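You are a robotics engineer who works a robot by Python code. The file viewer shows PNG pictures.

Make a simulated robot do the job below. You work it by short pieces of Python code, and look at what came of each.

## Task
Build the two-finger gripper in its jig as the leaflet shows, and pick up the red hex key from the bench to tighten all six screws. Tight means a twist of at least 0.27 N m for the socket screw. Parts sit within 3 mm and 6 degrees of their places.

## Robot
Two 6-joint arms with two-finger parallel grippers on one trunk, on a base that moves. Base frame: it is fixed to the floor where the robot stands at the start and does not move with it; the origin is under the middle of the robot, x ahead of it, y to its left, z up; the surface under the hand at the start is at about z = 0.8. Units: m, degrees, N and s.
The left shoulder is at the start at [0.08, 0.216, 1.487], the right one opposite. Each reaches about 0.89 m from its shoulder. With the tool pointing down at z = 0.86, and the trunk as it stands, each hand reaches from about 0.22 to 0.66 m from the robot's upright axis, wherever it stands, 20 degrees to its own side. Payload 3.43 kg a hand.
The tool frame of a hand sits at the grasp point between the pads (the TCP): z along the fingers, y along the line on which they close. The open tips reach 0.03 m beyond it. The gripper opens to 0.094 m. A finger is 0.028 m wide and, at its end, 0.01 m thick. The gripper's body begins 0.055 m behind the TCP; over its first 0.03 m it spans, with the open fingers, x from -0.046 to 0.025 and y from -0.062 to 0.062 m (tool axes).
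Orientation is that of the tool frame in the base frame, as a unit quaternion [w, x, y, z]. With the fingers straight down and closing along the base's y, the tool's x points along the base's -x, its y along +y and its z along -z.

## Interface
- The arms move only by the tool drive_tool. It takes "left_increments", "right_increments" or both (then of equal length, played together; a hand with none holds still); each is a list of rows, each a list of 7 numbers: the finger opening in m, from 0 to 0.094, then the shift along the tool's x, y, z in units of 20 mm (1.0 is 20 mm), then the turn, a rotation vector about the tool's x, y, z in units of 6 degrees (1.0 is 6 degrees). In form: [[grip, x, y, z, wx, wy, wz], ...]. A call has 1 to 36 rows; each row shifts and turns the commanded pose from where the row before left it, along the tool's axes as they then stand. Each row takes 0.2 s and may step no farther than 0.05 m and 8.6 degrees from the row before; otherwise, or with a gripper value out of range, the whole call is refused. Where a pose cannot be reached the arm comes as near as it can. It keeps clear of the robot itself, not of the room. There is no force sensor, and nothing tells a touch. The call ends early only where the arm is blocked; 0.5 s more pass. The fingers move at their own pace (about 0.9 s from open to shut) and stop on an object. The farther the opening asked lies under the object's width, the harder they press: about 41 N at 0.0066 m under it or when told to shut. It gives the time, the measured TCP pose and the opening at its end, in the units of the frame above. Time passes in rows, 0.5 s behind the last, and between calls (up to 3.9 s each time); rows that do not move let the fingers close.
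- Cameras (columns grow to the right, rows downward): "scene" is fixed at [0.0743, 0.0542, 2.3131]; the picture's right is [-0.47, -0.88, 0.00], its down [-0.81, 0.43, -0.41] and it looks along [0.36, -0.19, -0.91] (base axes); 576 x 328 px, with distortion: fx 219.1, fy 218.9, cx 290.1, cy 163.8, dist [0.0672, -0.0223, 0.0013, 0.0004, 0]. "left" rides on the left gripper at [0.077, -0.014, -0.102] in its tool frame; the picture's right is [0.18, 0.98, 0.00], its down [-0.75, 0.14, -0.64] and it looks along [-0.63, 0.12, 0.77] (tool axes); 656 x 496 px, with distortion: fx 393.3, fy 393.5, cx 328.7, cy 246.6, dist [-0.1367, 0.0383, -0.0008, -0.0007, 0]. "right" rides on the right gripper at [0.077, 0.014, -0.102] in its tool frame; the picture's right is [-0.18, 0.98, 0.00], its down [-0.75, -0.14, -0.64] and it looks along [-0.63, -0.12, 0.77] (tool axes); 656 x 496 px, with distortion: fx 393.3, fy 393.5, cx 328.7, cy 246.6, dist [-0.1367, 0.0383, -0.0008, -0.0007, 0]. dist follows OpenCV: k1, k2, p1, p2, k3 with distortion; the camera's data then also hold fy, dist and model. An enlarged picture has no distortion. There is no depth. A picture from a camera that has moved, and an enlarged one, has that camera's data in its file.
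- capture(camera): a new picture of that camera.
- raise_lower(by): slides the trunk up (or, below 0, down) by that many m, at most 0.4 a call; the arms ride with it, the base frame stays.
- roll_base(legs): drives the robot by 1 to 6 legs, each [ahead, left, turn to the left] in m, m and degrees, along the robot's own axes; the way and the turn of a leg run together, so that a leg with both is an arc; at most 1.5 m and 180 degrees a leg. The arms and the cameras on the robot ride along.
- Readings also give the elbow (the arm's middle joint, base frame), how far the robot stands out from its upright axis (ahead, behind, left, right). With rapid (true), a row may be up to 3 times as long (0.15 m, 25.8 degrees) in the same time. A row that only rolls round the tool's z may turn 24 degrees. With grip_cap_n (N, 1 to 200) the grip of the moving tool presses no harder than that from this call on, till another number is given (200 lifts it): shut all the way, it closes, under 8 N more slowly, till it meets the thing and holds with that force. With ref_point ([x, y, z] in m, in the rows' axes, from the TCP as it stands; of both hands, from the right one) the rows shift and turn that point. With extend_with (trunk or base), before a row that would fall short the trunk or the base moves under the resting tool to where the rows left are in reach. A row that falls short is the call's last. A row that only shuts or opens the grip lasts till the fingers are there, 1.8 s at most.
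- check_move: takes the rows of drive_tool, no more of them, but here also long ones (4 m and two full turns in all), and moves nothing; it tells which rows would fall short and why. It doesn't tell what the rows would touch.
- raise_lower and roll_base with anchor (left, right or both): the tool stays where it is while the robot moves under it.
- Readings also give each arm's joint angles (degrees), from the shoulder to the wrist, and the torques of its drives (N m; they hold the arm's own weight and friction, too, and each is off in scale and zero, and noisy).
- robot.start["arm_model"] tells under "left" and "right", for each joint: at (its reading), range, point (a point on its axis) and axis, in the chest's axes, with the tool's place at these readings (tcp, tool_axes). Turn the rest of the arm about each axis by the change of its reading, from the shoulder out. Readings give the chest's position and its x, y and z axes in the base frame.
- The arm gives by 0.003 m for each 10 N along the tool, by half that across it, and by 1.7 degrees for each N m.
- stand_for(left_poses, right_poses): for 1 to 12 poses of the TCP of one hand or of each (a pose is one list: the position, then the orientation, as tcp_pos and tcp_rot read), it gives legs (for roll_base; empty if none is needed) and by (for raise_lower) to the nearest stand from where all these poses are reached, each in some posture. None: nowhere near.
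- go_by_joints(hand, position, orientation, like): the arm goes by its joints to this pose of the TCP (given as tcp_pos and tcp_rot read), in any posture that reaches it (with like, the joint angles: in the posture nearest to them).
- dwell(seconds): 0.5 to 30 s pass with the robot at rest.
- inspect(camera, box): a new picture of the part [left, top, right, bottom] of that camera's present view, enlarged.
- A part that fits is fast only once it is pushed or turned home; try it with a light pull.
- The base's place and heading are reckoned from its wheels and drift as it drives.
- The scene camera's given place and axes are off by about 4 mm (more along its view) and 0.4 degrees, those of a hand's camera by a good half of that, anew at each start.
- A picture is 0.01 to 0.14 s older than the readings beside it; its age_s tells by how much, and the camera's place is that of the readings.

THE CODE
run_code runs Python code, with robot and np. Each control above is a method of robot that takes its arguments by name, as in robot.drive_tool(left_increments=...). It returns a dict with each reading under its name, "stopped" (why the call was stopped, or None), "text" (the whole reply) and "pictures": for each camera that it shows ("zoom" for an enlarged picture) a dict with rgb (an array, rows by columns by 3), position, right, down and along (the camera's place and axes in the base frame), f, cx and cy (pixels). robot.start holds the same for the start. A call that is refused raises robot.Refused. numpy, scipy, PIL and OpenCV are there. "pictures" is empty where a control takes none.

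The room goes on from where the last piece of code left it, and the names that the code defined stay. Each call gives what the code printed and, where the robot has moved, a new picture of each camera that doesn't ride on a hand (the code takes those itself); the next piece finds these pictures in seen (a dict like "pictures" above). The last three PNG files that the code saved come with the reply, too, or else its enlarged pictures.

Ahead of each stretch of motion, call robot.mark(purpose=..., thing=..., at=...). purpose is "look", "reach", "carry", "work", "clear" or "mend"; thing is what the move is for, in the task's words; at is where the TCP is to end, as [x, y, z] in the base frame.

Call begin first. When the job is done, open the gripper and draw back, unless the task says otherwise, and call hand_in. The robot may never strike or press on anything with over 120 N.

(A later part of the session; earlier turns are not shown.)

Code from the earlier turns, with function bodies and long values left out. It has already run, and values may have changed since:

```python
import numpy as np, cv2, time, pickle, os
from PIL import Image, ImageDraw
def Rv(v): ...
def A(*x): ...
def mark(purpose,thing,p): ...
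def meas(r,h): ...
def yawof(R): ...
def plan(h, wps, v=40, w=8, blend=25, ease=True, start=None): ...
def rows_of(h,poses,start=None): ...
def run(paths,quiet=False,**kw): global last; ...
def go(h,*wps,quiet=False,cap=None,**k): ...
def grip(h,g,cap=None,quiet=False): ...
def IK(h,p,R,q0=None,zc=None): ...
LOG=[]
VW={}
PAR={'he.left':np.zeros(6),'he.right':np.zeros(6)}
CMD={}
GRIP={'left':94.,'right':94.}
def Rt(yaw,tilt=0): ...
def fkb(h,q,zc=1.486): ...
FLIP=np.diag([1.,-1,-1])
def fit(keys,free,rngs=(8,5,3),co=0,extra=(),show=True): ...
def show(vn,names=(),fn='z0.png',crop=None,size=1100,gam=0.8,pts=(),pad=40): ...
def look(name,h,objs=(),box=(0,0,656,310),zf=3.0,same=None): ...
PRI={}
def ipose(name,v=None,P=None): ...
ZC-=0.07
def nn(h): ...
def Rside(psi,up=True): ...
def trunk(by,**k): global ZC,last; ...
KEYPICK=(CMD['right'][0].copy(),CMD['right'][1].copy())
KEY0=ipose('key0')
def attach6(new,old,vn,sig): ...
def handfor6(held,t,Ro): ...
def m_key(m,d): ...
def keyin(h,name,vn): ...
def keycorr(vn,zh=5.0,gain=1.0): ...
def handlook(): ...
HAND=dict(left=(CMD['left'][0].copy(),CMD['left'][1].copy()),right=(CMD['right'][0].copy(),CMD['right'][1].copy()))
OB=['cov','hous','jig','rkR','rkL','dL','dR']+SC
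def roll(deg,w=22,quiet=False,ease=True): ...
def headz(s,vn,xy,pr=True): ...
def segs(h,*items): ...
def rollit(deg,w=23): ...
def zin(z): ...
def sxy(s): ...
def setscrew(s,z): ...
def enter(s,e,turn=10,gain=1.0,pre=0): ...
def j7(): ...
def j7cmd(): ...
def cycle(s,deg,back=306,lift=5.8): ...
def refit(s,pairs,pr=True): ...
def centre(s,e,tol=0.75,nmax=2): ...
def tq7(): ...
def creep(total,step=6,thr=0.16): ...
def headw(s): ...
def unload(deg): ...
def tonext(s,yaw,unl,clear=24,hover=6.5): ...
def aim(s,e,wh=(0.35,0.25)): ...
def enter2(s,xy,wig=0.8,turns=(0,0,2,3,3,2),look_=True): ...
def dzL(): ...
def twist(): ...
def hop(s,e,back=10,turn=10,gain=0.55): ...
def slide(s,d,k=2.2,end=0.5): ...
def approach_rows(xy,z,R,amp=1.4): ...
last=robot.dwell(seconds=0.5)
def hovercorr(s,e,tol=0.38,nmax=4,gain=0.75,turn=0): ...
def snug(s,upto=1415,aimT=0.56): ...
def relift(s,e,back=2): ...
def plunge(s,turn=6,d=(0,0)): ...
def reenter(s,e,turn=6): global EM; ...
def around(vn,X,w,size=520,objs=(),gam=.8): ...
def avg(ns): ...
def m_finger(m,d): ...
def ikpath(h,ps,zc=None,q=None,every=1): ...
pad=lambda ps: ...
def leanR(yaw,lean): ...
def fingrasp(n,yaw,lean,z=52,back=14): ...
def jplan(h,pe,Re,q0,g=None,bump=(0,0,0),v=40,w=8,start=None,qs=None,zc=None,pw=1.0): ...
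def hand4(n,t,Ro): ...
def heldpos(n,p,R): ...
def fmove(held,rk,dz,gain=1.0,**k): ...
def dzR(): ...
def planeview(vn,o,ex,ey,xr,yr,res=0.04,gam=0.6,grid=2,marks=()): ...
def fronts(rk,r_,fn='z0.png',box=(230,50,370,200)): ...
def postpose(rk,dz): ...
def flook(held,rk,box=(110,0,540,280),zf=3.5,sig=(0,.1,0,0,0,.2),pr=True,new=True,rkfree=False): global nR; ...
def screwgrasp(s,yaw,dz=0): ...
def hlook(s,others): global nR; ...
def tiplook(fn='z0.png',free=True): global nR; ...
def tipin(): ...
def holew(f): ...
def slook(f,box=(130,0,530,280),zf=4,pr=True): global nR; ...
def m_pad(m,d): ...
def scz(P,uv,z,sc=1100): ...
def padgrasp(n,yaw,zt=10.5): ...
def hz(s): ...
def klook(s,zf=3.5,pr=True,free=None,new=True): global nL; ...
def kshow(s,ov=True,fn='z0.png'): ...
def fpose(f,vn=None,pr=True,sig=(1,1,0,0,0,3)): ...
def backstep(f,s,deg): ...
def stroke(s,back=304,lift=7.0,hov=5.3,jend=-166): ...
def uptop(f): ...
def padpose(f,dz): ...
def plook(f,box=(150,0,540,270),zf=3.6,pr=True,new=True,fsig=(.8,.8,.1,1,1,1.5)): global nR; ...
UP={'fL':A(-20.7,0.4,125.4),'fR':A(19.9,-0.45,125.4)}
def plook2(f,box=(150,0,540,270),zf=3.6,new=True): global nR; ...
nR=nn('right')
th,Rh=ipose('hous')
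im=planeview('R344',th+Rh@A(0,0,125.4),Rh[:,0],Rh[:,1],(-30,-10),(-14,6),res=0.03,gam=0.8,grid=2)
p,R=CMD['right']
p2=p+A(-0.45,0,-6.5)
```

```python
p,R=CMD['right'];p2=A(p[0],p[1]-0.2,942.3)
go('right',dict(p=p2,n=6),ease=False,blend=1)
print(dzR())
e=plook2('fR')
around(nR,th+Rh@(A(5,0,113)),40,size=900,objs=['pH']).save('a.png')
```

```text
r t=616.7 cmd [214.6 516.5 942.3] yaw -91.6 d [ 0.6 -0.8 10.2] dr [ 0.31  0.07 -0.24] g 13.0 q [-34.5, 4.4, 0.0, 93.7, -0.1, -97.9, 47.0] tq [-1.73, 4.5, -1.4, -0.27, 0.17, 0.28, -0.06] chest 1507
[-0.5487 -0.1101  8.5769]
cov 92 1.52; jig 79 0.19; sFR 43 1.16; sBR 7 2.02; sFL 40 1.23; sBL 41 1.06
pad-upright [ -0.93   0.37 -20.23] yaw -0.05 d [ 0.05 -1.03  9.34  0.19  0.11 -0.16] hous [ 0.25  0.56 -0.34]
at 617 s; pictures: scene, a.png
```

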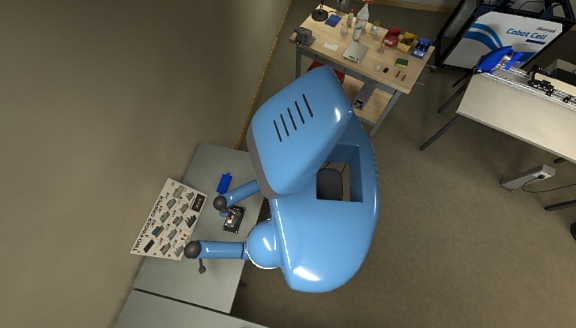

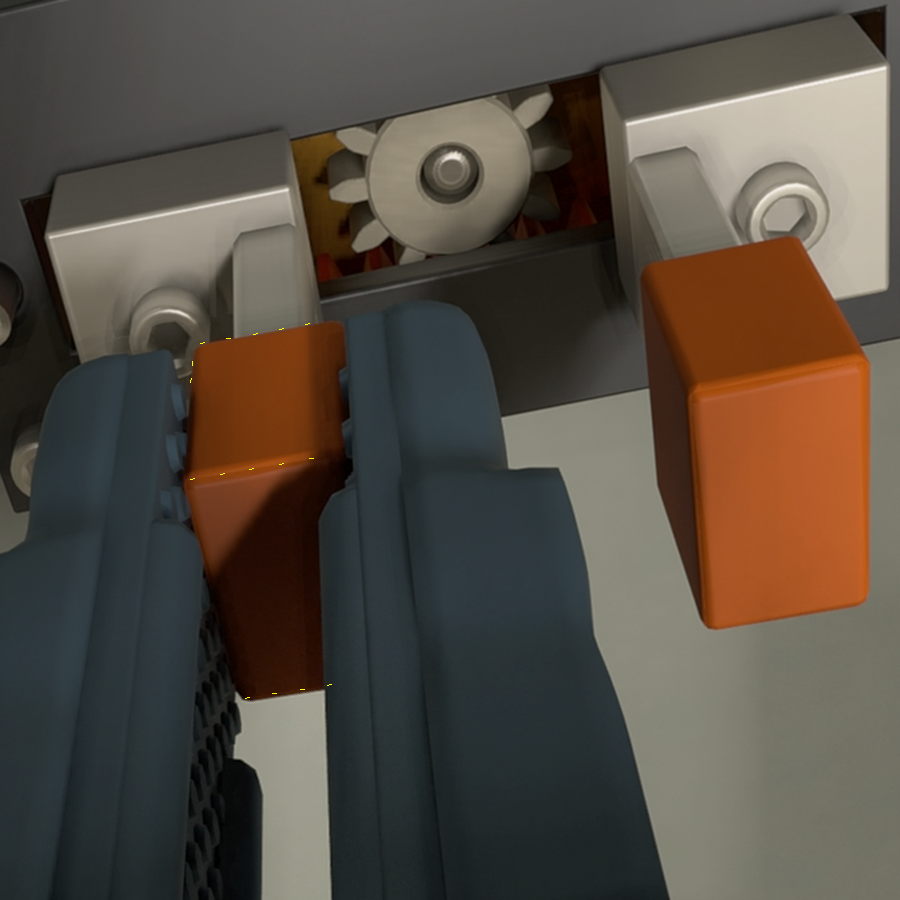

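```python
nP=nR
p,R=CMD['right'];p2=A(p[0]+0.3,p[1],952.0)
mark('work','light pull on the second pad',p2)
go('right',dict(p=p2,n=3),ease=False,blend=1)
print(dzR())
e=plook2('fR')
around(nR,th+Rh@(A(5,0,113)),40,size=900,objs=['pH']).save('a.png')
```

```text
r t=617.7 cmd [214.9 516.5 952. ] yaw -91.6 d [ 0.4 -0.6  1.2] dr [-0.1   0.01 -0.24] g 13.0 q [-34.5, 4.1, 0.0, 94.5, 0.0, -98.6, 47.0] tq [-0.01, 13.66, -1.01, 4.91, 0.15, -0.04, -0.04] chest 1506
[ 0.802  -2.2476  1.3297]
cov 95 1.33; jig 80 0.26; sFR 44 1.01; sFL 37 1.32; sBL 44 0.35
pad-upright [  0.03  -0.03 -19.06] yaw 0.03 d [ 0.68 -1.5   0.81  0.1   0.08 -0.11] hous [ 0.24  0.44 -0.37]
at 618 s; pictures: scene, a.png
```

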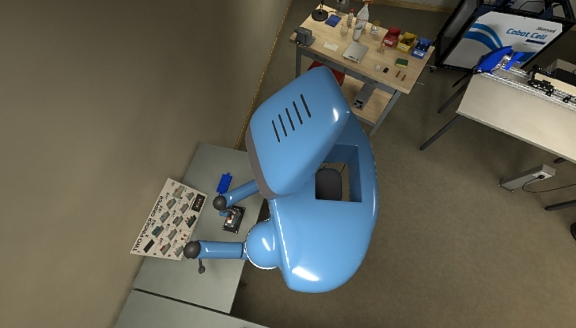

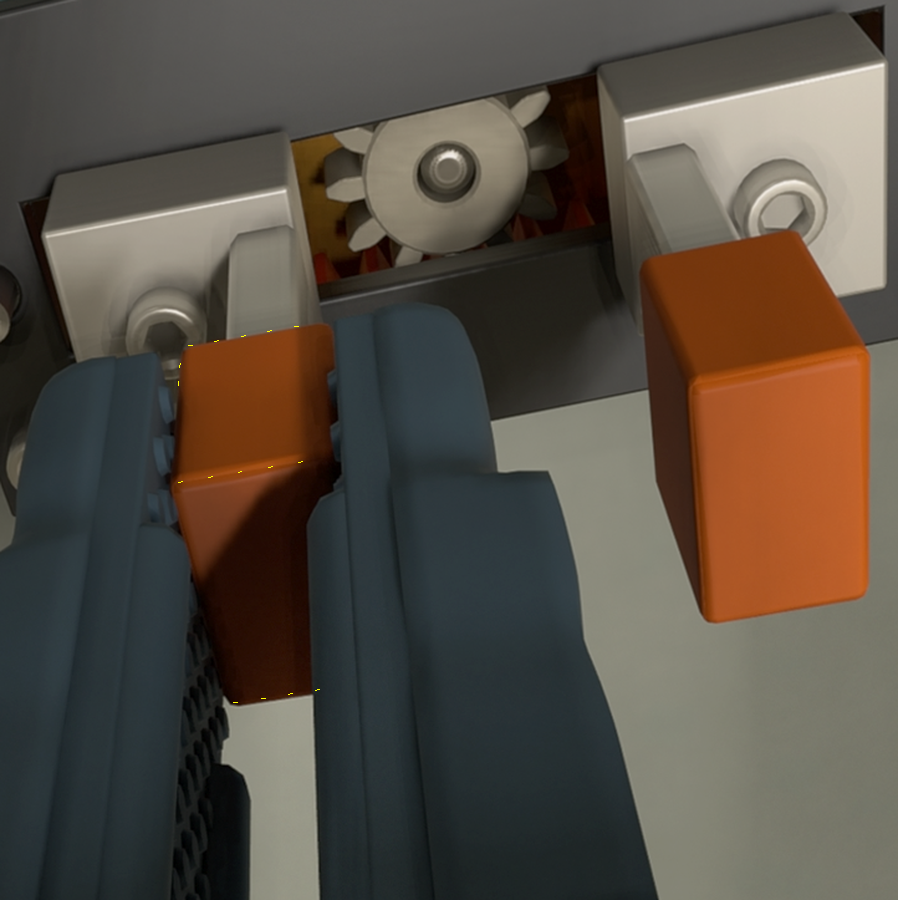

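```python
p,R=CMD['right'];p1=A(p[0]+0.2,p[1],946.5)
mark('work','second pad onto the right finger',p1)
go('right',dict(p=p1,n=2),ease=False,blend=1);print(dzR())
e=plook2('fR')
mark('clear','pad on the right finger',A(p1[0],p1[1],995))
grip('right',22);HOLD=False
nR=nn('right');look(nR,'right',list(OB),box=(150,0,540,270),zf=3.6);around(nR,th+Rh@(A(5,0,113)),40,size=900).save('a.png')
print(HAND);print(KEYPICK,KEY0)
for i,l in enumerate(LOG):
    if np.linalg.norm(l[1][0]-KEYPICK[0])<1: i0=i
for l in LOG[i0-4:i0+18]:
    print(l[0][0],l[6],np.round(l[1][0],1),'z',np.round(l[1][1][:,2],2),'x',np.round(l[1][1][:,0],2),l[3],np.round(l[5][2],3))
```

```text
r t=618.5 cmd [215.1 516.5 946.5] yaw -91.6 d [0.1 0.2 5.5] dr [ 0.26 -0.03 -0.24] g 13.0 q [-34.5, 4.3, 0.0, 93.9, -0.1, -98.2, 47.0] tq [-0.15, 9.24, -0.8, 2.33, 0.31, -0.01, 0.0] chest 1506
[-0.0862 -1.0656  4.8209]
cov 93 1.29; jig 79 0.32; sFR 44 1.02; sFL 37 1.37; sBL 44 0.43
pad-upright [ -0.5    0.36 -20.25] yaw 0.02 d [-0.11 -0.97  5.12  0.15  0.07 -0.12] hous [ 0.19  0.62 -0.37]
r t=619.5 cmd [215.1 516.5 946.5] yaw -91.6 d [ 0.8 -0.2  1.8] dr [ 0.26 -0.03 -0.24] g 22.2 q [-34.5, 4.1, 0.0, 93.7, -0.1, -97.6, 46.9] tq [-0.42, 13.28, -0.92, 4.82, 0.15, -0.17, 0.01] chest 1507
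{'left': (array([350.5948, 558.8391, 981.8893]), array([[-0.3344, -0.9424, -0.0029],
       [-0.9424,  0.3344,  0.0009],
       [ 0.0001,  0.0031, -1.    ]])), 'right': (array([374.7621, 551.1416, 930.069 ]), array([[-0.0278,  0.3358, -0.9415],
       [ 0.0105,  0.9419,  0.3356],
       [ 0.9996, -0.0006, -0.0297]]))}
(array([421.3275, 826.6515, 830.8   ]), array([[-0.175 , -0.9846, -0.    ],
       [-0.9846,  0.175 , -0.    ],
       [-0.    ,  0.    , -1.    ]])) (array([436.3719, 912.5344, 802.1952]), array([[ 0.9845,  0.0087, -0.1749],
       [-0.1751,  0.0239, -0.9843],
       [-0.0044,  0.9997,  0.0251]]))
r 185.6 [251.8 495.7 897.5] z [ 0.  0. -1.] x [ 1.    0.01 -0.  ] [-32.7, -1.4, 0.0, 106.9, -0.1, -105.4, -47.5] 1.418
r 190.0 [421.3 826.7 935. ] z [ 0. -0. -1.] x [-0.18 -0.98 -0.  ] [4.2, 41.0, 0.0, 50.9, -0.1, -91.6, 16.6] 1.418
r 193.1 [421.3 826.7 831.3] z [-0. -0. -1.] x [-0.17 -0.98 -0.  ] [4.2, 44.1, 0.0, 35.3, -0.2, -79.2, 16.6] 1.366
r 193.6 [421.3 826.7 830.8] z [-0. -0. -1.] x [-0.17 -0.98 -0.  ] [4.2, 44.2, 0.0, 34.9, -0.2, -79.0, 16.6] 1.366
r 194.2 [421.3 826.7 830.8] z [-0. -0. -1.] x [-0.17 -0.98 -0.  ] [4.2, 44.4, 0.0, 34.6, -0.1, -78.9, 16.6] 1.366
r 195.8 [416.3 806.7 875.8] z [-0. -0. -1.] x [-0.17 -0.98 -0.  ] [3.4, 36.6, 0.0, 57.1, -0.2, -93.6, 17.3] 1.366
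r 204.7 [374.8 551.1 930.1] z [-0.94  0.34 -0.03] x [-0.03  0.01  1.  ] [29.6, -4.8, 0.0, 61.4, 88.9, -88.7, 56.8] 1.506
l 204.7 [ 350.  560. 1034.] z [-0.  0. -1.] x [-0.34 -0.94  0.  ] [-46.5, 22.7, 0.0, 83.7, 0.2, -106.4, 15.7] 1.506
l 207.2 [350.2 559.  981.9] z [-0.  0. -1.] x [-0.33 -0.94  0.  ] [-46.6, 21.6, 0.0, 75.9, -0.1, -97.6, 16.3] 1.506
l 208.0 [350.6 558.8 981.9] z [-0.  0. -1.] x [-0.33 -0.94  0.  ] [-46.7, 21.7, 0.0, 75.8, -0.1, -97.6, 16.3] 1.506
l 209.0 [350.6 558.8 981.9] z [-0.  0. -1.] x [-0.33 -0.94  0.  ] [-46.7, 21.8, 0.0, 75.6, -0.1, -97.6, 16.3] 1.506
r 209.8 [374.8 551.1 930.1] z [-0.94  0.34 -0.03] x [-0.03  0.01  1.  ] [29.6, -4.7, 0.0, 61.3, 88.9, -88.6, 56.8] 1.506
r 215.1 [375. 500. 920.] z [-1.    0.03  0.  ] x [-0.  0.  1.] [31.2, -0.4, 0.0, 52.8, 78.6, -104.5, 51.2] 1.506
l 215.1 [ 248.1  495.1 1027.4] z [ 0. -0. -1.] x [0.71 0.71 0.  ] [-39.5, 5.2, 0.0, 106.8, 0.5, -111.8, 164.0] 1.506
l 216.1 [ 249.5  496.5 1014.7] z [-0. -0. -1.] x [0.86 0.51 0.  ] [-39.7, 4.9, 0.0, 104.9, 0.2, -109.4, 149.6] 1.506
l 217.3 [ 250.   495.6 1007.7] z [-0. -0. -1.] x [0.86 0.51 0.  ] [-39.9, 4.8, 0.0, 104.5, 0.2, -109.0, 149.9] 1.507
l 218.0 [ 249.   495.6 1013.5] z [-0. -0. -1.] x [0.86 0.51 0.  ] [-39.8, 4.6, 0.0, 104.9, 0.2, -109.3, 149.8] 1.506
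l 218.9 [ 248.9  495.6 1008. ] z [-0. -0. -1.] x [0.86 0.51 0.  ] [-39.8, 4.6, 0.0, 104.2, 0.2, -108.5, 149.8] 1.506
l 222.7 [ 248.9  495.6 1008. ] z [ 0. -0. -1.] x [0.25 0.97 0.  ] [-39.6, 4.6, 0.0, 104.1, 0.3, -108.5, -165.6] 1.506
l 226.6 [ 248.9  495.6 1013.6] z [-0. -0. -1.] x [0.9  0.43 0.  ] [-39.7, 4.7, 0.0, 104.8, 0.1, -109.3, 144.9] 1.507
l 227.3 [ 249.3  495.6 1007.4] z [-0. -0. -1.] x [0.9  0.43 0.  ] [-39.9, 4.9, 0.0, 104.2, -0.1, -109.1, 144.8] 1.506
l 228.1 [ 249.7  495.4 1012.8] z [-0. -0. -1.] x [0.9  0.43 0.  ] [-39.9, 4.7, 0.0, 104.7, 0.1, -109.3, 144.9] 1.507
at 620 s; pictures: scene, a.png
```

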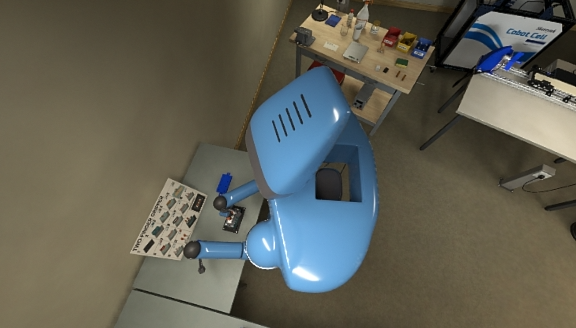

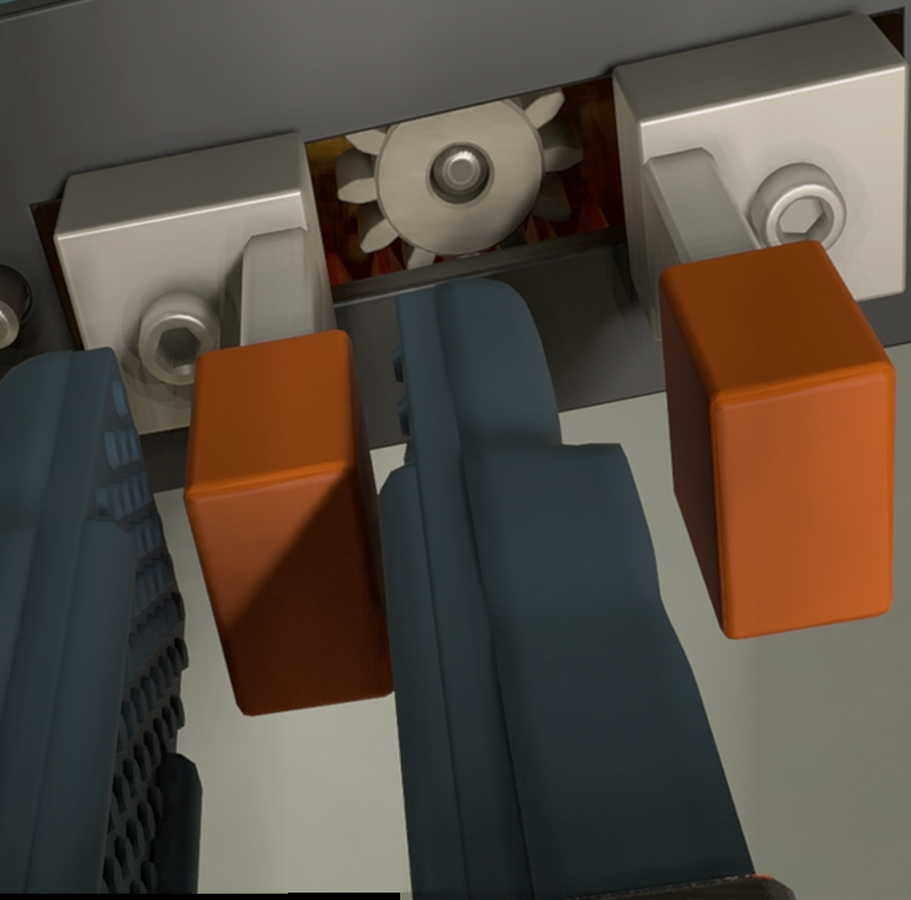

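```python
pR,RR=HAND['right'];pL,RL=HAND['left']
p,R=CMD['right'];pu=A(p[0],p[1],990)
up=[(A(p[0],p[1],z),R,22) for z in (953,966,980)]
pu=A(p[0]+1,p[1],992)
js=jplan('right',pR,RR,[29.6,-4.8,0.0,61.4,88.9,-88.7,56.8],g=36,bump=(25,0,12),start=(pu,R,22),pw=0.8)
psR=up+[(pu,R,22)]+js
for a,b,g in psR: print(np.round(a),np.round(a+30*b[:,2]),np.round(b[:,2],2),round(g))
ikpath('right',psR)
psL=plan('left',[dict(p=A(110,590,1020),R=Rt(-140)),dict(p=pL+A(-0.9415,0.3356,0)*110+A(0,0,4),R=Rt(-116)),dict(p=pL+A(-0.9415,0.3356,0)*45,R=RL,v=28),dict(p=pL,v=15)],v=35)
for a,b,g in psL: print(np.round(a),round(yawof(b)),g)
ikpath('left',psL);print(len(psR),len(psL))
```

```text
[215. 516. 953.] [215. 516. 923.] [-0. -0. -1.] 22
[215. 516. 966.] [215. 516. 936.] [-0. -0. -1.] 22
[215. 516. 980.] [215. 516. 950.] [-0. -0. -1.] 22
[216. 516. 992.] [216. 516. 962.] [-0. -0. -1.] 22
[224. 516. 987.] [224. 515. 957.] [-0.02 -0.04 -1.  ] 22
[239. 515. 977.] [237. 512. 947.] [-0.06 -0.11 -0.99] 23
[256. 512. 964.] [252. 506. 935.] [-0.13 -0.2  -0.97] 24
[269. 509. 954.] [263. 501. 926.] [-0.21 -0.27 -0.94] 24
[280. 506. 946.] [272. 496. 919.] [-0.29 -0.33 -0.9 ] 25
[289. 504. 939.] [278. 493. 914.] [-0.38 -0.37 -0.85] 26
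[296. 503. 935.] [282. 491. 911.] [-0.48 -0.39 -0.79] 27
[302. 502. 931.] [285. 491. 910.] [-0.57 -0.39 -0.73] 28
[307. 503. 929.] [287. 492. 909.] [-0.65 -0.37 -0.66] 29
[311. 506. 928.] [289. 495. 911.] [-0.73 -0.34 -0.59] 29
[316. 509. 928.] [291. 500. 912.] [-0.81 -0.29 -0.51] 30
[320. 514. 928.] [294. 507. 915.] [-0.87 -0.23 -0.44] 31
[326. 519. 928.] [299. 514. 917.] [-0.92 -0.16 -0.37] 32
[333. 525. 929.] [304. 523. 920.] [-0.95 -0.07 -0.29] 33
[341. 532. 930.] [312. 532. 923.] [-0.97  0.02 -0.22] 34
[350. 538. 930.] [321. 542. 925.] [-0.98  0.12 -0.16] 34
[361. 545. 930.] [332. 552. 928.] [-0.97  0.23 -0.09] 35
[370. 549. 930.] [342. 558. 929.] [-0.95  0.3  -0.05] 36
[375. 551. 930.] [347. 561. 929.] [-0.94  0.34 -0.03] 36
right 23 worst 0 min [ -34.3   -4.9    0.    61.4    0.  -105.4   46.3] max [ 29.5   4.9   0.  100.5  89.  -88.3  56.6] maxstep [5. 1. 0. 3. 6. 2. 1.]
[ -10.  530. 1027.] -160 0.0
[  11.  541. 1026.] -156 0.0
[  41.  556. 1024.] -151 0.0
[  71.  571. 1022.] -146 0.0
[ 102.  584. 1020.] -141 0.0
[ 133.  591. 1014.] -136 0.0
[ 166.  592. 1006.] -130 0.0
[198. 594. 998.] -125 0.0
[230. 594. 990.] -119 0.0
[259. 590. 986.] -115 0.0
[285. 582. 983.] -112 0.0
[307. 575. 982.] -110 0.0
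[323. 569. 982.] -110 0.0
[336. 564. 982.] -110 0.0
[346. 560. 982.] -110 0.0
[351. 559. 982.] -110 0.0
left 16 worst 0 min [ -46.9    4.3    0.    75.7   -0.2 -112.   -81.1] max [  0.7  21.7   0.  107.7  -0.  -97.4  16.6] maxstep [ 5.  2.  0.  4.  0.  2. 10.]
23 16
at 620 s; pictures: none, as the robot has not moved
```

```python
js=jplan('right',pR,RR,[29.6,-4.8,0.0,61.4,88.9,-88.7,56.8],g=36,bump=(25,0,38),start=(pu,R,22),pw=0.7)
psR=up+[(pu,R,22)]+js
print([tuple(np.round(a+30*b[:,2])) for a,b,g in psR[3:12]]);ikpath('right',psR)
l0=(CMD['left'][0],CMD['left'][1],GRIP['left']);pl=[l0]*(len(psR)-11)+psL;n=len(pl);pr=pad(psR)
ck=robot.check_move(right_increments=rows_of('right',pr),left_increments=rows_of('left',pl));print(n,ck['text'])
if 'every row' in ck['text']:
    mark('carry','red hex key, back to the right hand',pL)
    run({'right':pr,'left':pl})
    nR=nn('right');look(nR,'right',[],box=(0,0,656,400),zf=2.2);Image.fromarray(VW[nR]['rgb']).save('a.png')
    r=robot.capture(camera='left');Image.fromarray(r['pictures']['left']['rgb']).save('l.png')
```

```text
[(np.float64(216.0), np.float64(516.0), np.float64(962.0)), (np.float64(226.0), np.float64(515.0), np.float64(964.0)), (np.float64(240.0), np.float64(512.0), np.float64(961.0)), (np.float64(255.0), np.float64(506.0), np.float64(955.0)), (np.float64(265.0), np.float64(501.0), np.float64(949.0)), (np.float64(273.0), np.float64(496.0), np.float64(944.0)), (np.float64(278.0), np.float64(493.0), np.float64(940.0)), (np.float64(282.0), np.float64(491.0), np.float64(937.0)), (np.float64(284.0), np.float64(491.0), np.float64(934.0))]
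right 23 worst 0 min [ -34.3   -4.9    0.    61.4    0.  -108.6   46.2] max [ 29.5   4.9   0.  102.   89.  -88.3  57.3] maxstep [5. 1. 0. 3. 6. 2. 1.]
28 every row is in reach
r t=625.7 cmd [374.8 551.1 930.1] yaw 159.3 d [ 2.2 -0.1  1.7] dr [0.08 0.   0.08] g 35.7 q [29.8, -5.2, 0.0, 62.0, 89.0, -88.7, 56.9] tq [-0.34, 6.48, -0.68, 3.03, 1.07, -0.77, 0.05] chest 1507
l t=625.7 cmd [350.6 558.8 981.9] yaw -109.5 d [0.4 0.  5.2] dr [ 0.01 -0.48 -0.36] g 15.6 q [-46.7, 21.3, 0.0, 77.1, 0.2, -98.1, 16.1] tq [0.51, 15.73, 0.37, 7.01, 0.03, -0.04, -0.05] chest 1507
at 626 s; pictures: scene, a.png, l.png
```

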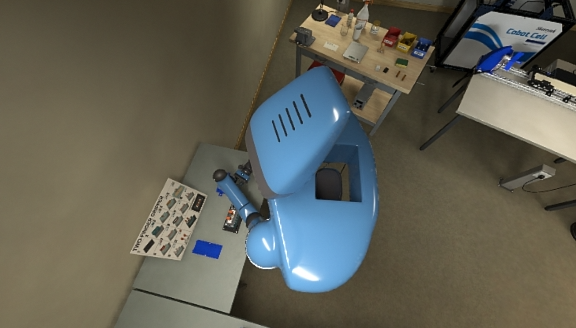

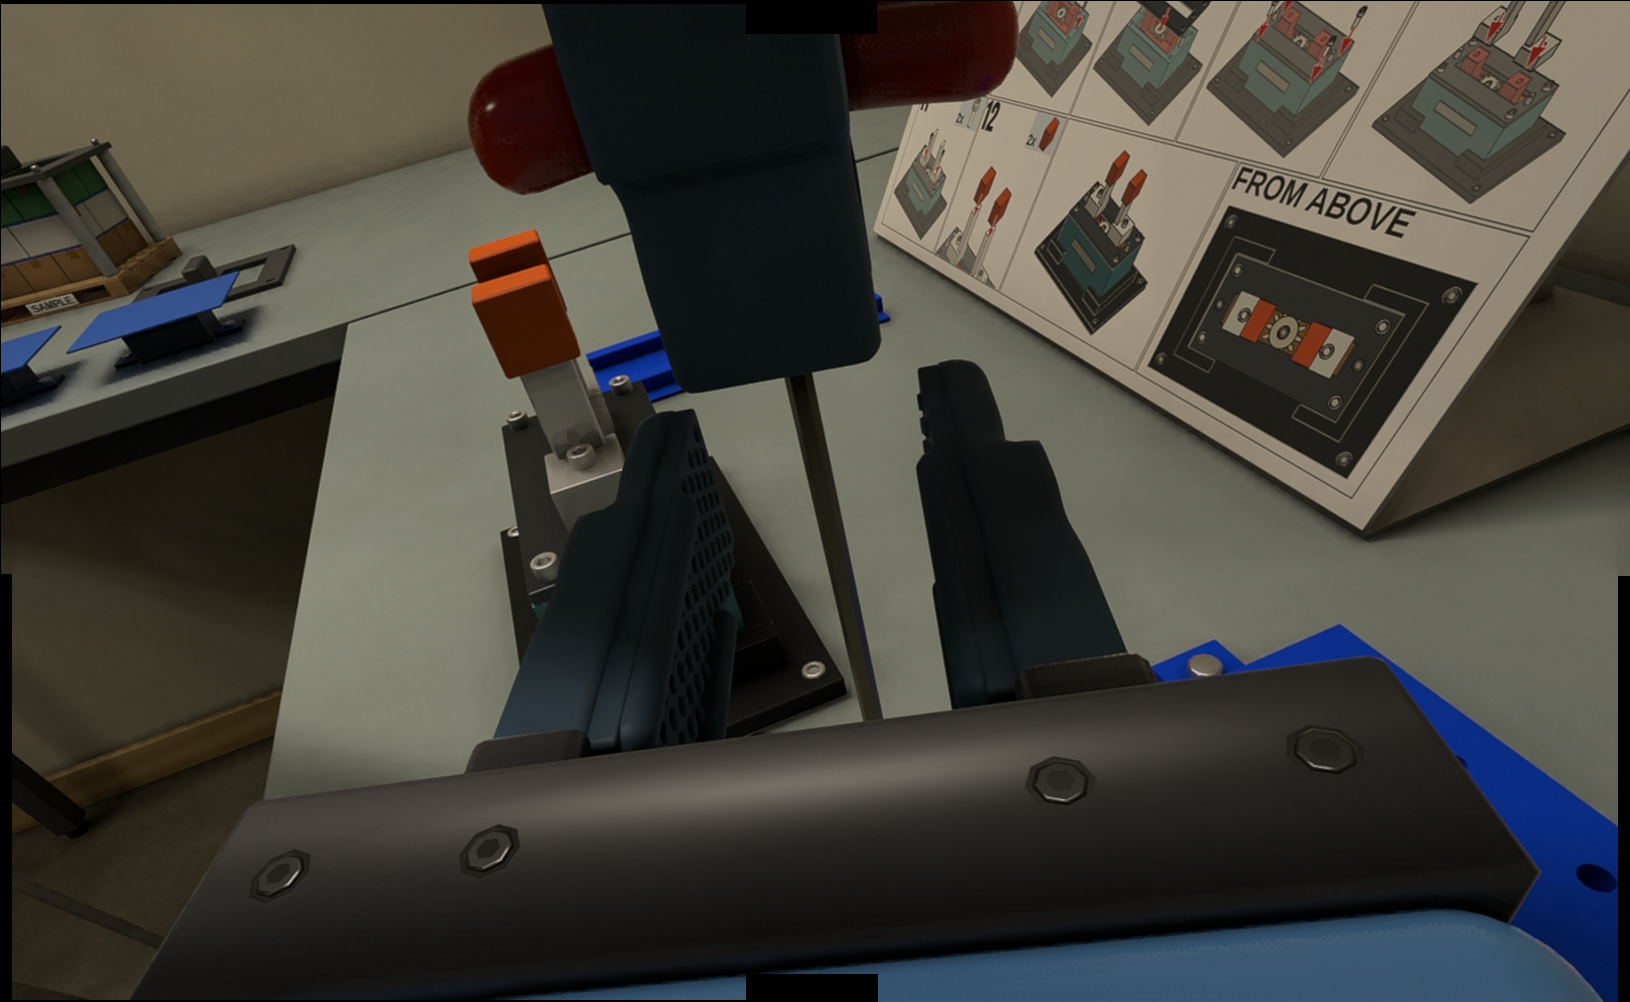

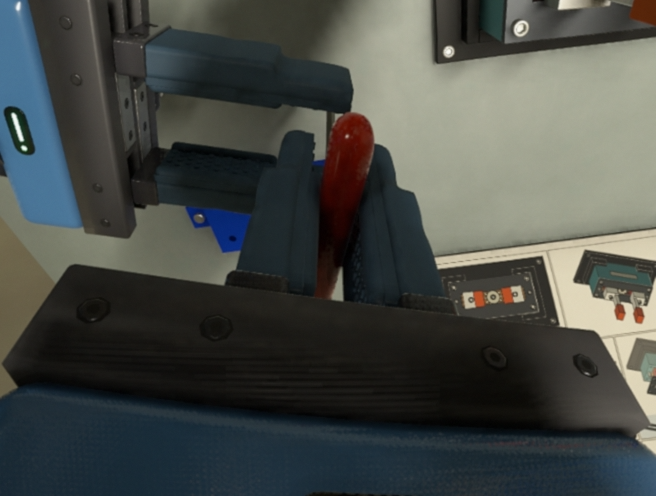

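```python
for l in LOG[i0+2:i0+9]: print(l[0][0],l[6],np.round(l[1][0],1),np.round(l[2][0]-l[1][0],1),np.round(fkb(l[0],l[3],l[5][2])[0]-l[1][0],1))
print(dzR(),dzL())
def shaft_in_right(pl_,Rl_,pr_,Rr_):
    x=PAR['p.keyL'];Ql=Rl_@FLIP;t=pl_+Ql@x[:3];ax=Ql@Rv([x[3],x[4],0])@A(0,0,1)
    a=Rr_.T@(t-pr_);b=Rr_.T@ax;s=-a[0]/b[0];return np.round(a+s*b,2),round(s,1),np.round(b,3)
print('now meas',shaft_in_right(*meas(last,'left'),*meas(last,'right')))
print('now fk',shaft_in_right(*fkb('left',last['left_joint angles'],ZC),*fkb('right',last['right_joint angles'],ZC)))
print('then meas',shaft_in_right(*LOG[i0+6][2],*LOG[i0+2][2]))
r=robot.inspect(camera='right',box=[400,45,620,215]);Image.fromarray(r['pictures']['zoom']['rgb']).save('a.png')
r=robot.inspect(camera='left',box=[270,40,390,160]);Image.fromarray(r['pictures']['zoom']['rgb']).save('l.png')
r=robot.inspect(camera='right',box=[180,90,330,260]);Image.fromarray(r['pictures']['zoom']['rgb']).save('r.png')
```

```text
r 204.7 [374.8 551.1 930.1] [1.2 0.8 0.2] [ 0.4 -0.6  0.5]
l 204.7 [ 350.  560. 1034.] [0.6 1.6 2.1] [-0.   1.1  1.4]
l 207.2 [350.2 559.  981.9] [0.1 1.4 1.1] [-1.6  0.7  0.9]
l 208.0 [350.6 558.8 981.9] [0.1 1.8 1.1] [-0.9  0.8  1.2]
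l 209.0 [350.6 558.8 981.9] [-1.1  1.5  2. ] [-0.8  1.   0.9]
r 209.8 [374.8 551.1 930.1] [ 1.2  1.1 -0.2] [0.7 0.3 0.3]
r 215.1 [375. 500. 920.] [0.1 0.9 0.5] [-0.5 -0.7  0.9]
[ 0.9138 -1.6818  1.5411] 4.925464112977579
now meas (array([ 0.  , -1.02, 27.01]), np.float64(84.5), array([ 1.   ,  0.003, -0.024]))
now fk (array([ 0.  ,  0.01, 27.02]), np.float64(84.6), array([ 1.   , -0.   , -0.022]))
then meas (array([ 0.  , -0.84, 28.01]), np.float64(86.1), array([ 0.999,  0.006, -0.033]))
at 626 s; pictures: a.png, l.png, r.png
```

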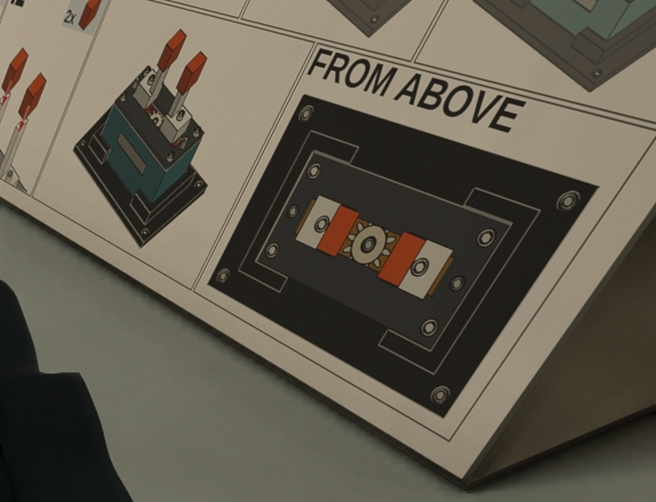

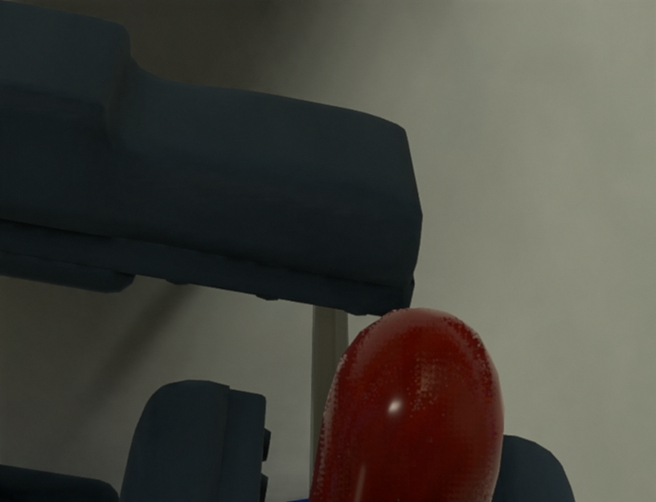

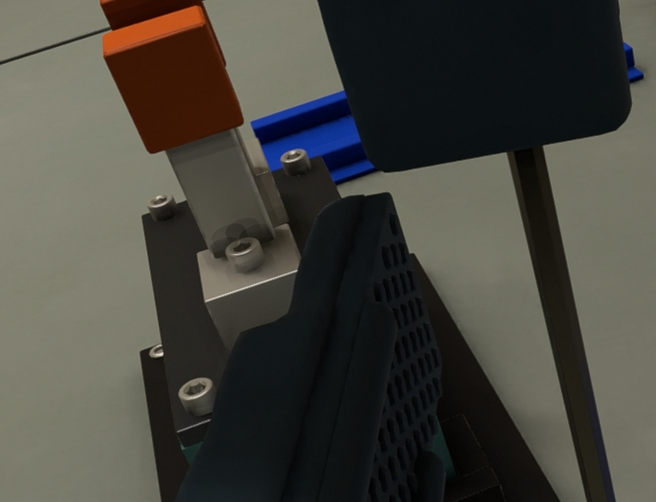

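```python
p,R=CMD['right'];p2=p+R[:,2]*1.8
mark('reach','red hex key',p2)
go('right',dict(p=p2,g=16,n=2),ease=False)
grip('right',0)
print('now meas',shaft_in_right(*meas(last,'left'),*meas(last,'right')))
print('now fk',shaft_in_right(*fkb('left',last['left_joint angles'],ZC),*fkb('right',last['right_joint angles'],ZC)))
print([ (l[0],l[6]) for l in LOG[-2:]], last['right_gripper_width'])
r=robot.inspect(camera='left',box=[270,70,390,190]);Image.fromarray(r['pictures']['zoom']['rgb']).save('l.png')
r=robot.inspect(camera='right',box=[250,110,410,290]);Image.fromarray(r['pictures']['zoom']['rgb']).save('r.png')
```

```text
r t=626.8 cmd [373.1 551.7 930. ] yaw 159.3 d [1.7 0.1 1.9] dr [-0.01  0.07 -0.03] g 16.0 q [29.4, -5.3, 0.0, 62.1, 89.2, -88.4, 56.9] tq [-0.54, 6.73, -0.52, 3.27, 1.11, -0.8, -0.07] chest 1507
r t=627.6 cmd [373.1 551.7 930. ] yaw 159.3 d [1.7 0.3 1.6] dr [ 0.07  0.08 -0.1 ] g 3.1 q [29.4, -5.2, 0.0, 62.0, 89.2, -88.4, 56.8] tq [-0.29, 7.82, -1.11, 2.71, 1.07, -0.84, -0.03] chest 1507
now meas (array([ 0.  , -1.42, 24.78]), np.float64(84.4), array([ 1.   ,  0.002, -0.023]))
now fk (array([ 0.  ,  0.19, 25.27]), np.float64(84.7), array([ 1.   ,  0.001, -0.022]))
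[('right', 626.8), ('right', 627.6)] 0.0031
at 628 s; pictures: scene, l.png, r.png
```

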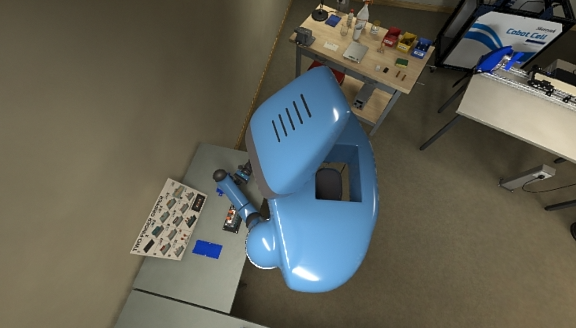

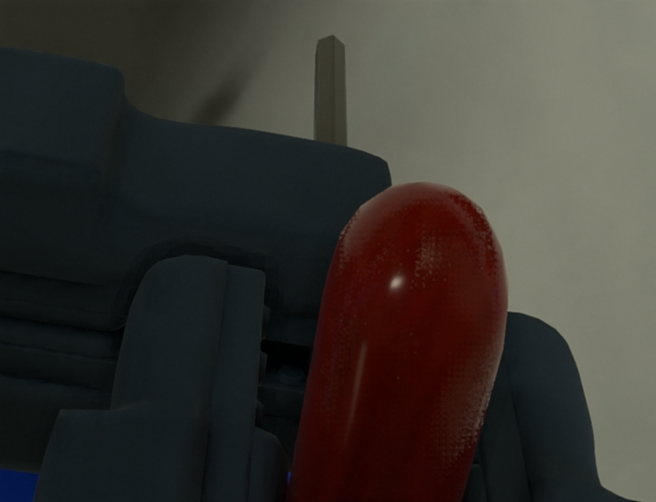

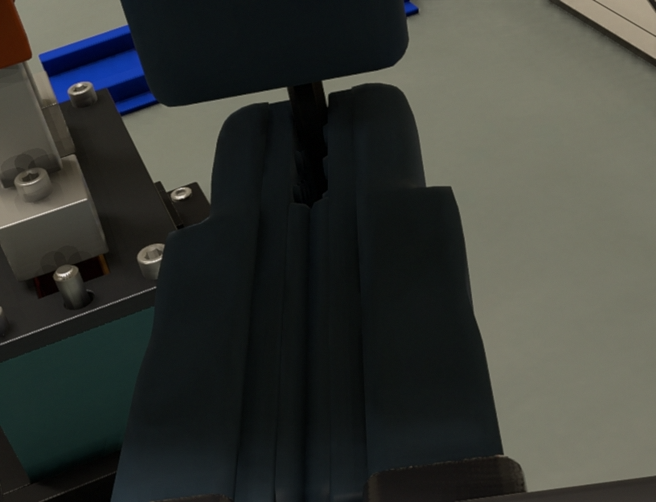

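```python
p,R=CMD['left']
mark('clear','red hex key',A(p[0],p[1],1034))
grip('left',36)
go('left',dict(p=A(p[0],p[1],1034),g=42,v=22))
PAR['p.keyR']=A(-84.5,-0.1,-25.0-84.5*0.022,0,90-1.26,90)
nR=nn('right');look(nR,'right',['keyR'],box=(150,0,510,310))
show(nR,['keyR'],fn='a.png')
print(last['right_gripper_width'])
```

```text
l t=628.4 cmd [350.6 558.8 981.9] yaw -109.5 d [0.2 0.3 4.9] dr [ 0.01 -0.48 -0.36] g 35.8 q [-46.7, 21.3, 0.0, 77.0, 0.2, -98.0, 16.1] tq [-0.07, 15.82, 0.34, 6.74, -0.01, -0.05, 0.0] chest 1507
l t=629.4 cmd [ 350.6  558.8 1034. ] yaw -109.5 d [0.8 0.2 5.5] dr [ 0.07 -0.39 -0.47] g 41.6 q [-46.7, 22.2, 0.0, 85.1, 0.0, -107.1, 16.1] tq [0.49, 16.04, 0.14, 6.47, -0.03, -0.11, -0.01] chest 1507
0.0031
at 629 s; pictures: scene, a.png
```

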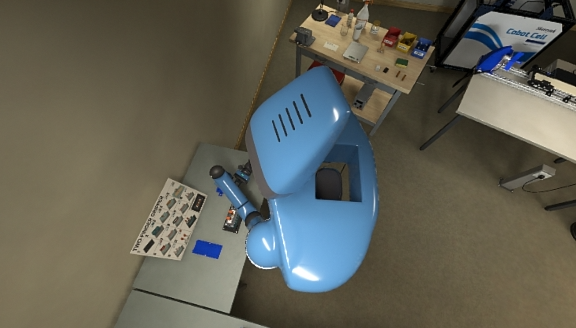

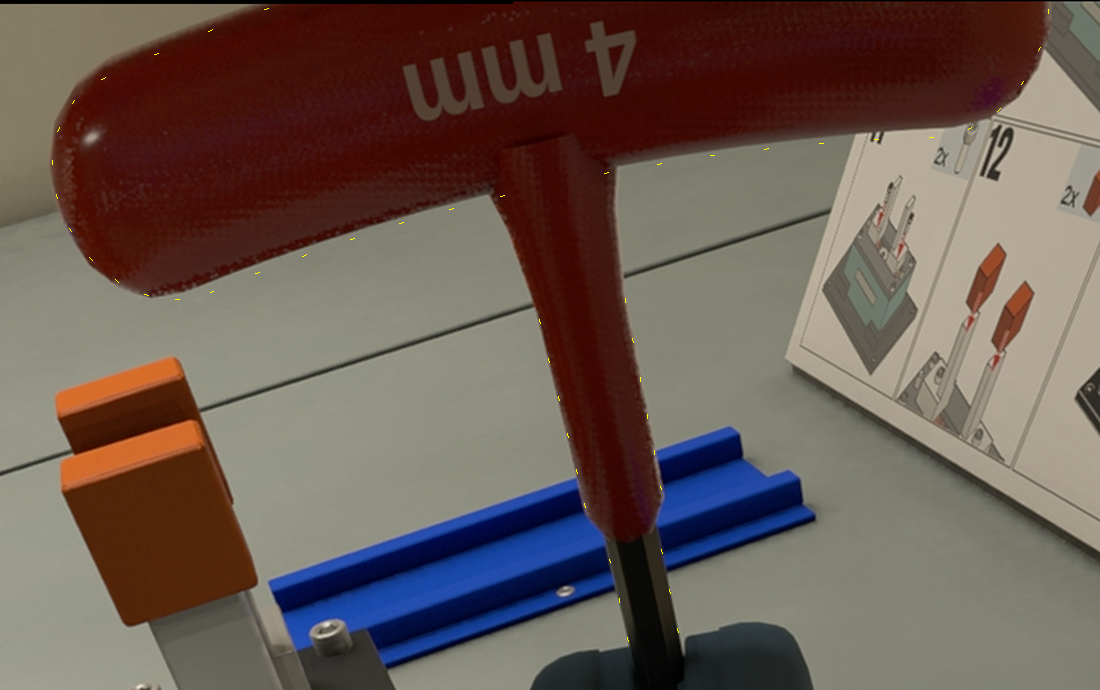

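```python
pk,Rk=KEYPICK;pa=A(pk[0],pk[1],1000)
js=jplan('right',pa,Rk,[4.2,41.0,0.0,50.9,-0.1,-91.6,16.6],bump=(15,0,10))
kp=lambda a,b:(a+b@A(-84.5,0,26.9),a+b@A(62,0,23.6))
for a,b,g in js: print(np.round(a),*[np.round(x) for x in kp(a,b)])
ikpath('right',js)
psL=plan('left',[dict(p=A(200,535,1036),R=Rt(-114),g=55),dict(p=A(20,510,1036),R=Rt(-120),g=70)],v=40)
ikpath('left',psL)
r0=(CMD['right'][0],CMD['right'][1],GRIP['right']);pr=[r0]*4+js;n=len(pr);pl=pad(psL)
ck=robot.check_move(right_increments=rows_of('right',pr),left_increments=rows_of('left',pl));print(n,len(psL),ck['text'])
print(IK('right',pk,Rk,q0=[4.2,44,0,35,0,-79,16.6],zc=1.366))
```

```text
[373. 555. 928.] [353. 564. 842.] [347. 562. 988.]
[373. 563. 924.] [359. 574. 837.] [343. 567. 982.]
[375. 574. 918.] [368. 589. 831.] [339. 572. 974.]
[378. 586. 913.] [377. 605. 827.] [336. 578. 965.]
[381. 599. 910.] [387. 622. 824.] [336. 585. 956.]
[385. 612. 907.] [397. 641. 824.] [338. 592. 948.]
[390. 627. 905.] [407. 661. 825.] [341. 600. 941.]
[395. 642. 905.] [416. 682. 829.] [345. 610. 935.]
[400. 659. 907.] [424. 705. 835.] [351. 621. 930.]
[405. 677. 910.] [431. 728. 843.] [358. 633. 927.]
[410. 695. 915.] [437. 753. 853.] [365. 647. 925.]
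[414. 715. 922.] [441. 778. 866.] [373. 663. 926.]
[417. 736. 932.] [444. 804. 882.] [381. 681. 929.]
[420. 758. 944.] [445. 830. 900.] [389. 700. 936.]
[422. 780. 959.] [444. 857. 921.] [397. 720. 945.]
[422. 803. 977.] [441. 883. 945.] [404. 742. 958.]
[422. 819. 993.] [438. 901. 964.] [408. 758. 970.]
[ 421.  827. 1000.] [436. 910. 973.] [410. 766. 976.]
right 18 worst 0 min [  4.3  -3.9   0.   43.9  -0.  -90.1  16.5] max [ 28.8  42.3   0.   61.2  87.4 -86.2  56. ] maxstep [2. 3. 0. 2. 6. 1. 3.]
left 11 worst 0 min [ -45.8    1.     0.    86.    -0.2 -114.2  -37.2] max [  -3.6   21.1    0.   113.2   -0.  -107.1   15.2] maxstep [6. 4. 0. 5. 0. 2. 7.]
22 11 every row is in reach
(array([  4.3,  44.8,   0. ,  33.7,  -0. , -78.5,  16.5]), 0.0)
at 629 s; pictures: scene
```

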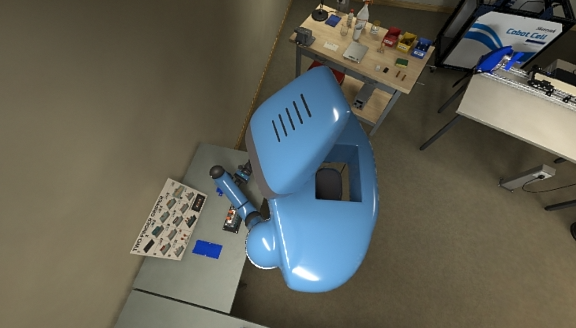

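```python
js=jplan('right',pa,Rk,[4.2,41.0,0.0,50.9,-0.1,-91.6,16.6],bump=(20,0,50),pw=0.9)
print(min(kp(a,b)[0][2] for a,b,g in js));ikpath('right',js)
pr=[r0]*5+js;n=len(pr);pl=pad(psL)
ck=robot.check_move(right_increments=rows_of('right',pr),left_increments=rows_of('left',pl));print(n,len(psL),ck['text'])
if 'every row' in ck['text']:
    mark('carry','red hex key back to its place on the bench',pk)
    run({'right':pr,'left':pl})
    r=robot.capture(camera='right');Image.fromarray(r['pictures']['right']['rgb']).save('r.png')
    r=robot.capture(camera='left');Image.fromarray(r['pictures']['left']['rgb']).save('l.png')
```

```text
846.1100694364889
right 18 worst 0 min [  4.3  -4.4   0.   43.9  -0.  -96.7  16.5] max [ 29.   42.3   0.   69.2  87.2 -86.2  57. ] maxstep [2. 4. 0. 4. 6. 2. 4.]
23 11 every row is in reach
r t=634.4 cmd [ 421.3  826.7 1000. ] yaw -100.1 d [1.3 0.7 3. ] dr [-0.16 -0.04  0.01] g 3.1 q [4.3, 41.9, 0.0, 45.0, 0.1, -87.2, 16.4] tq [-0.1, 23.88, -0.95, 4.63, 0.15, -0.12, -0.05] chest 1507
l t=634.4 cmd [  20.  510. 1036.] yaw -120.0 d [-0.4  2.4  3. ] dr [-0.31 -0.19 -0.31] g 69.6 q [-3.2, 1.4, 0.0, 113.3, 0.2, -115.0, -37.7] tq [0.08, 9.68, 0.54, 6.72, -0.03, -0.12, -0.02] chest 1507
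at 634 s; pictures: scene, r.png, l.png
```

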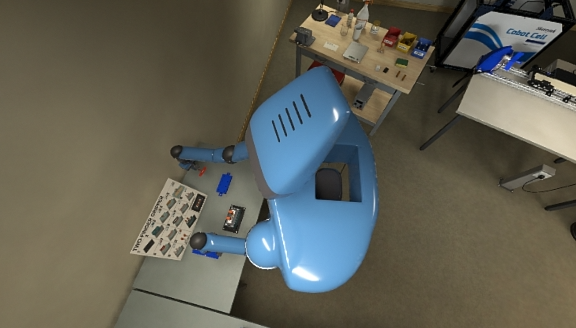

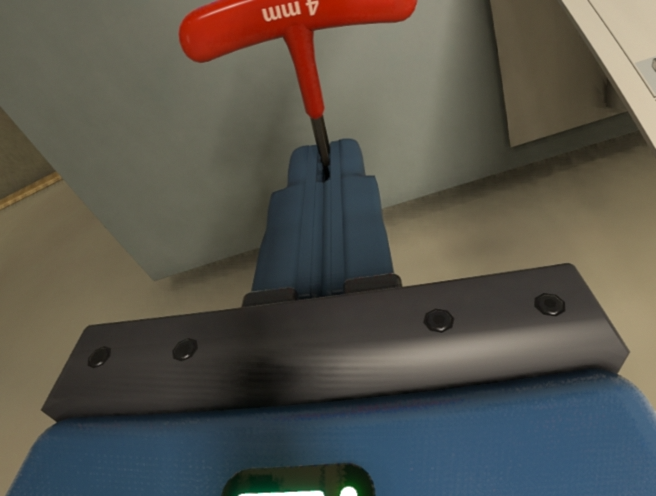

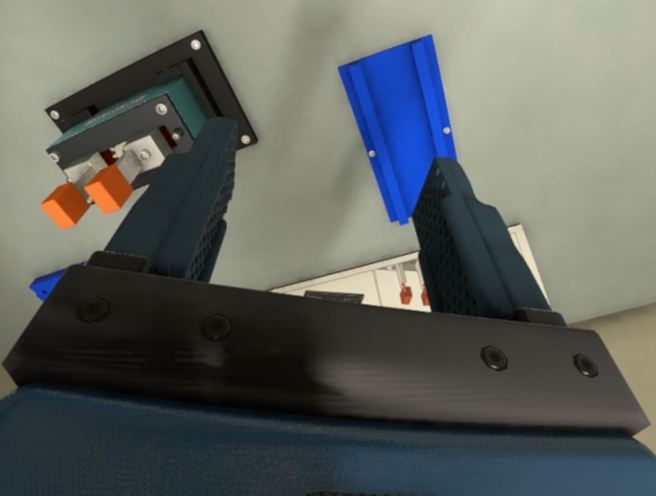

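```python
nR=nn('right');look(nR,'right',['keyR'],box=(150,0,510,200))
PRI['p.keyR']=(PAR['p.keyR'].copy(),A(1,.3,1.5,1,1.5,1))
fit([(nR,'keyR')],['p.keyR'],rngs=(16,10,6,4),show=False);print(PAR['p.keyR'],keyin('right','keyR',nR)[:2])
show(nR,['keyR'],fn='a.png')
a,b=keyin('right','keyR',nR)[:2]
if abs(a[2]+27)<4 and abs(b[2]+24)<4:
    trunk(-140)
    r=robot.capture(camera='right');Image.fromarray(r['pictures']['right']['rgb']).save('r.png')
    r=robot.capture(camera='left');Image.fromarray(r['pictures']['left']['rgb']).save('l.png')
```

```text
[-84.0626  -0.1031 -26.606   -0.0133  88.6517  89.3359] (array([-84.0626,  -0.1031, -26.606 ]), array([ 61.1109,  -0.0813, -23.1892]))
l t=636.6 cmd [ 20. 510. 896.] yaw -120.0 d [-1.9  1.9  2.8] dr [-0.23 -0.11 -0.31] g 69.6 q [-3.1, 1.4, 0.0, 113.4, 0.2, -115.0, -37.9] tq [-0.03, 8.59, 0.35, 6.36, -0.02, 0.08, -0.02] chest 1367
r t=636.6 cmd [421.3 826.7 860. ] yaw -100.1 d [ 0.5 -0.4  2.7] dr [-0.2   0.11  0.01] g 3.1 q [4.3, 41.8, 0.0, 45.2, 0.2, -87.3, 16.4] tq [-0.68, 24.08, -0.16, 4.06, 0.08, -0.14, 0.0] chest 1367
at 637 s; pictures: scene, a.png, r.png, l.png
```

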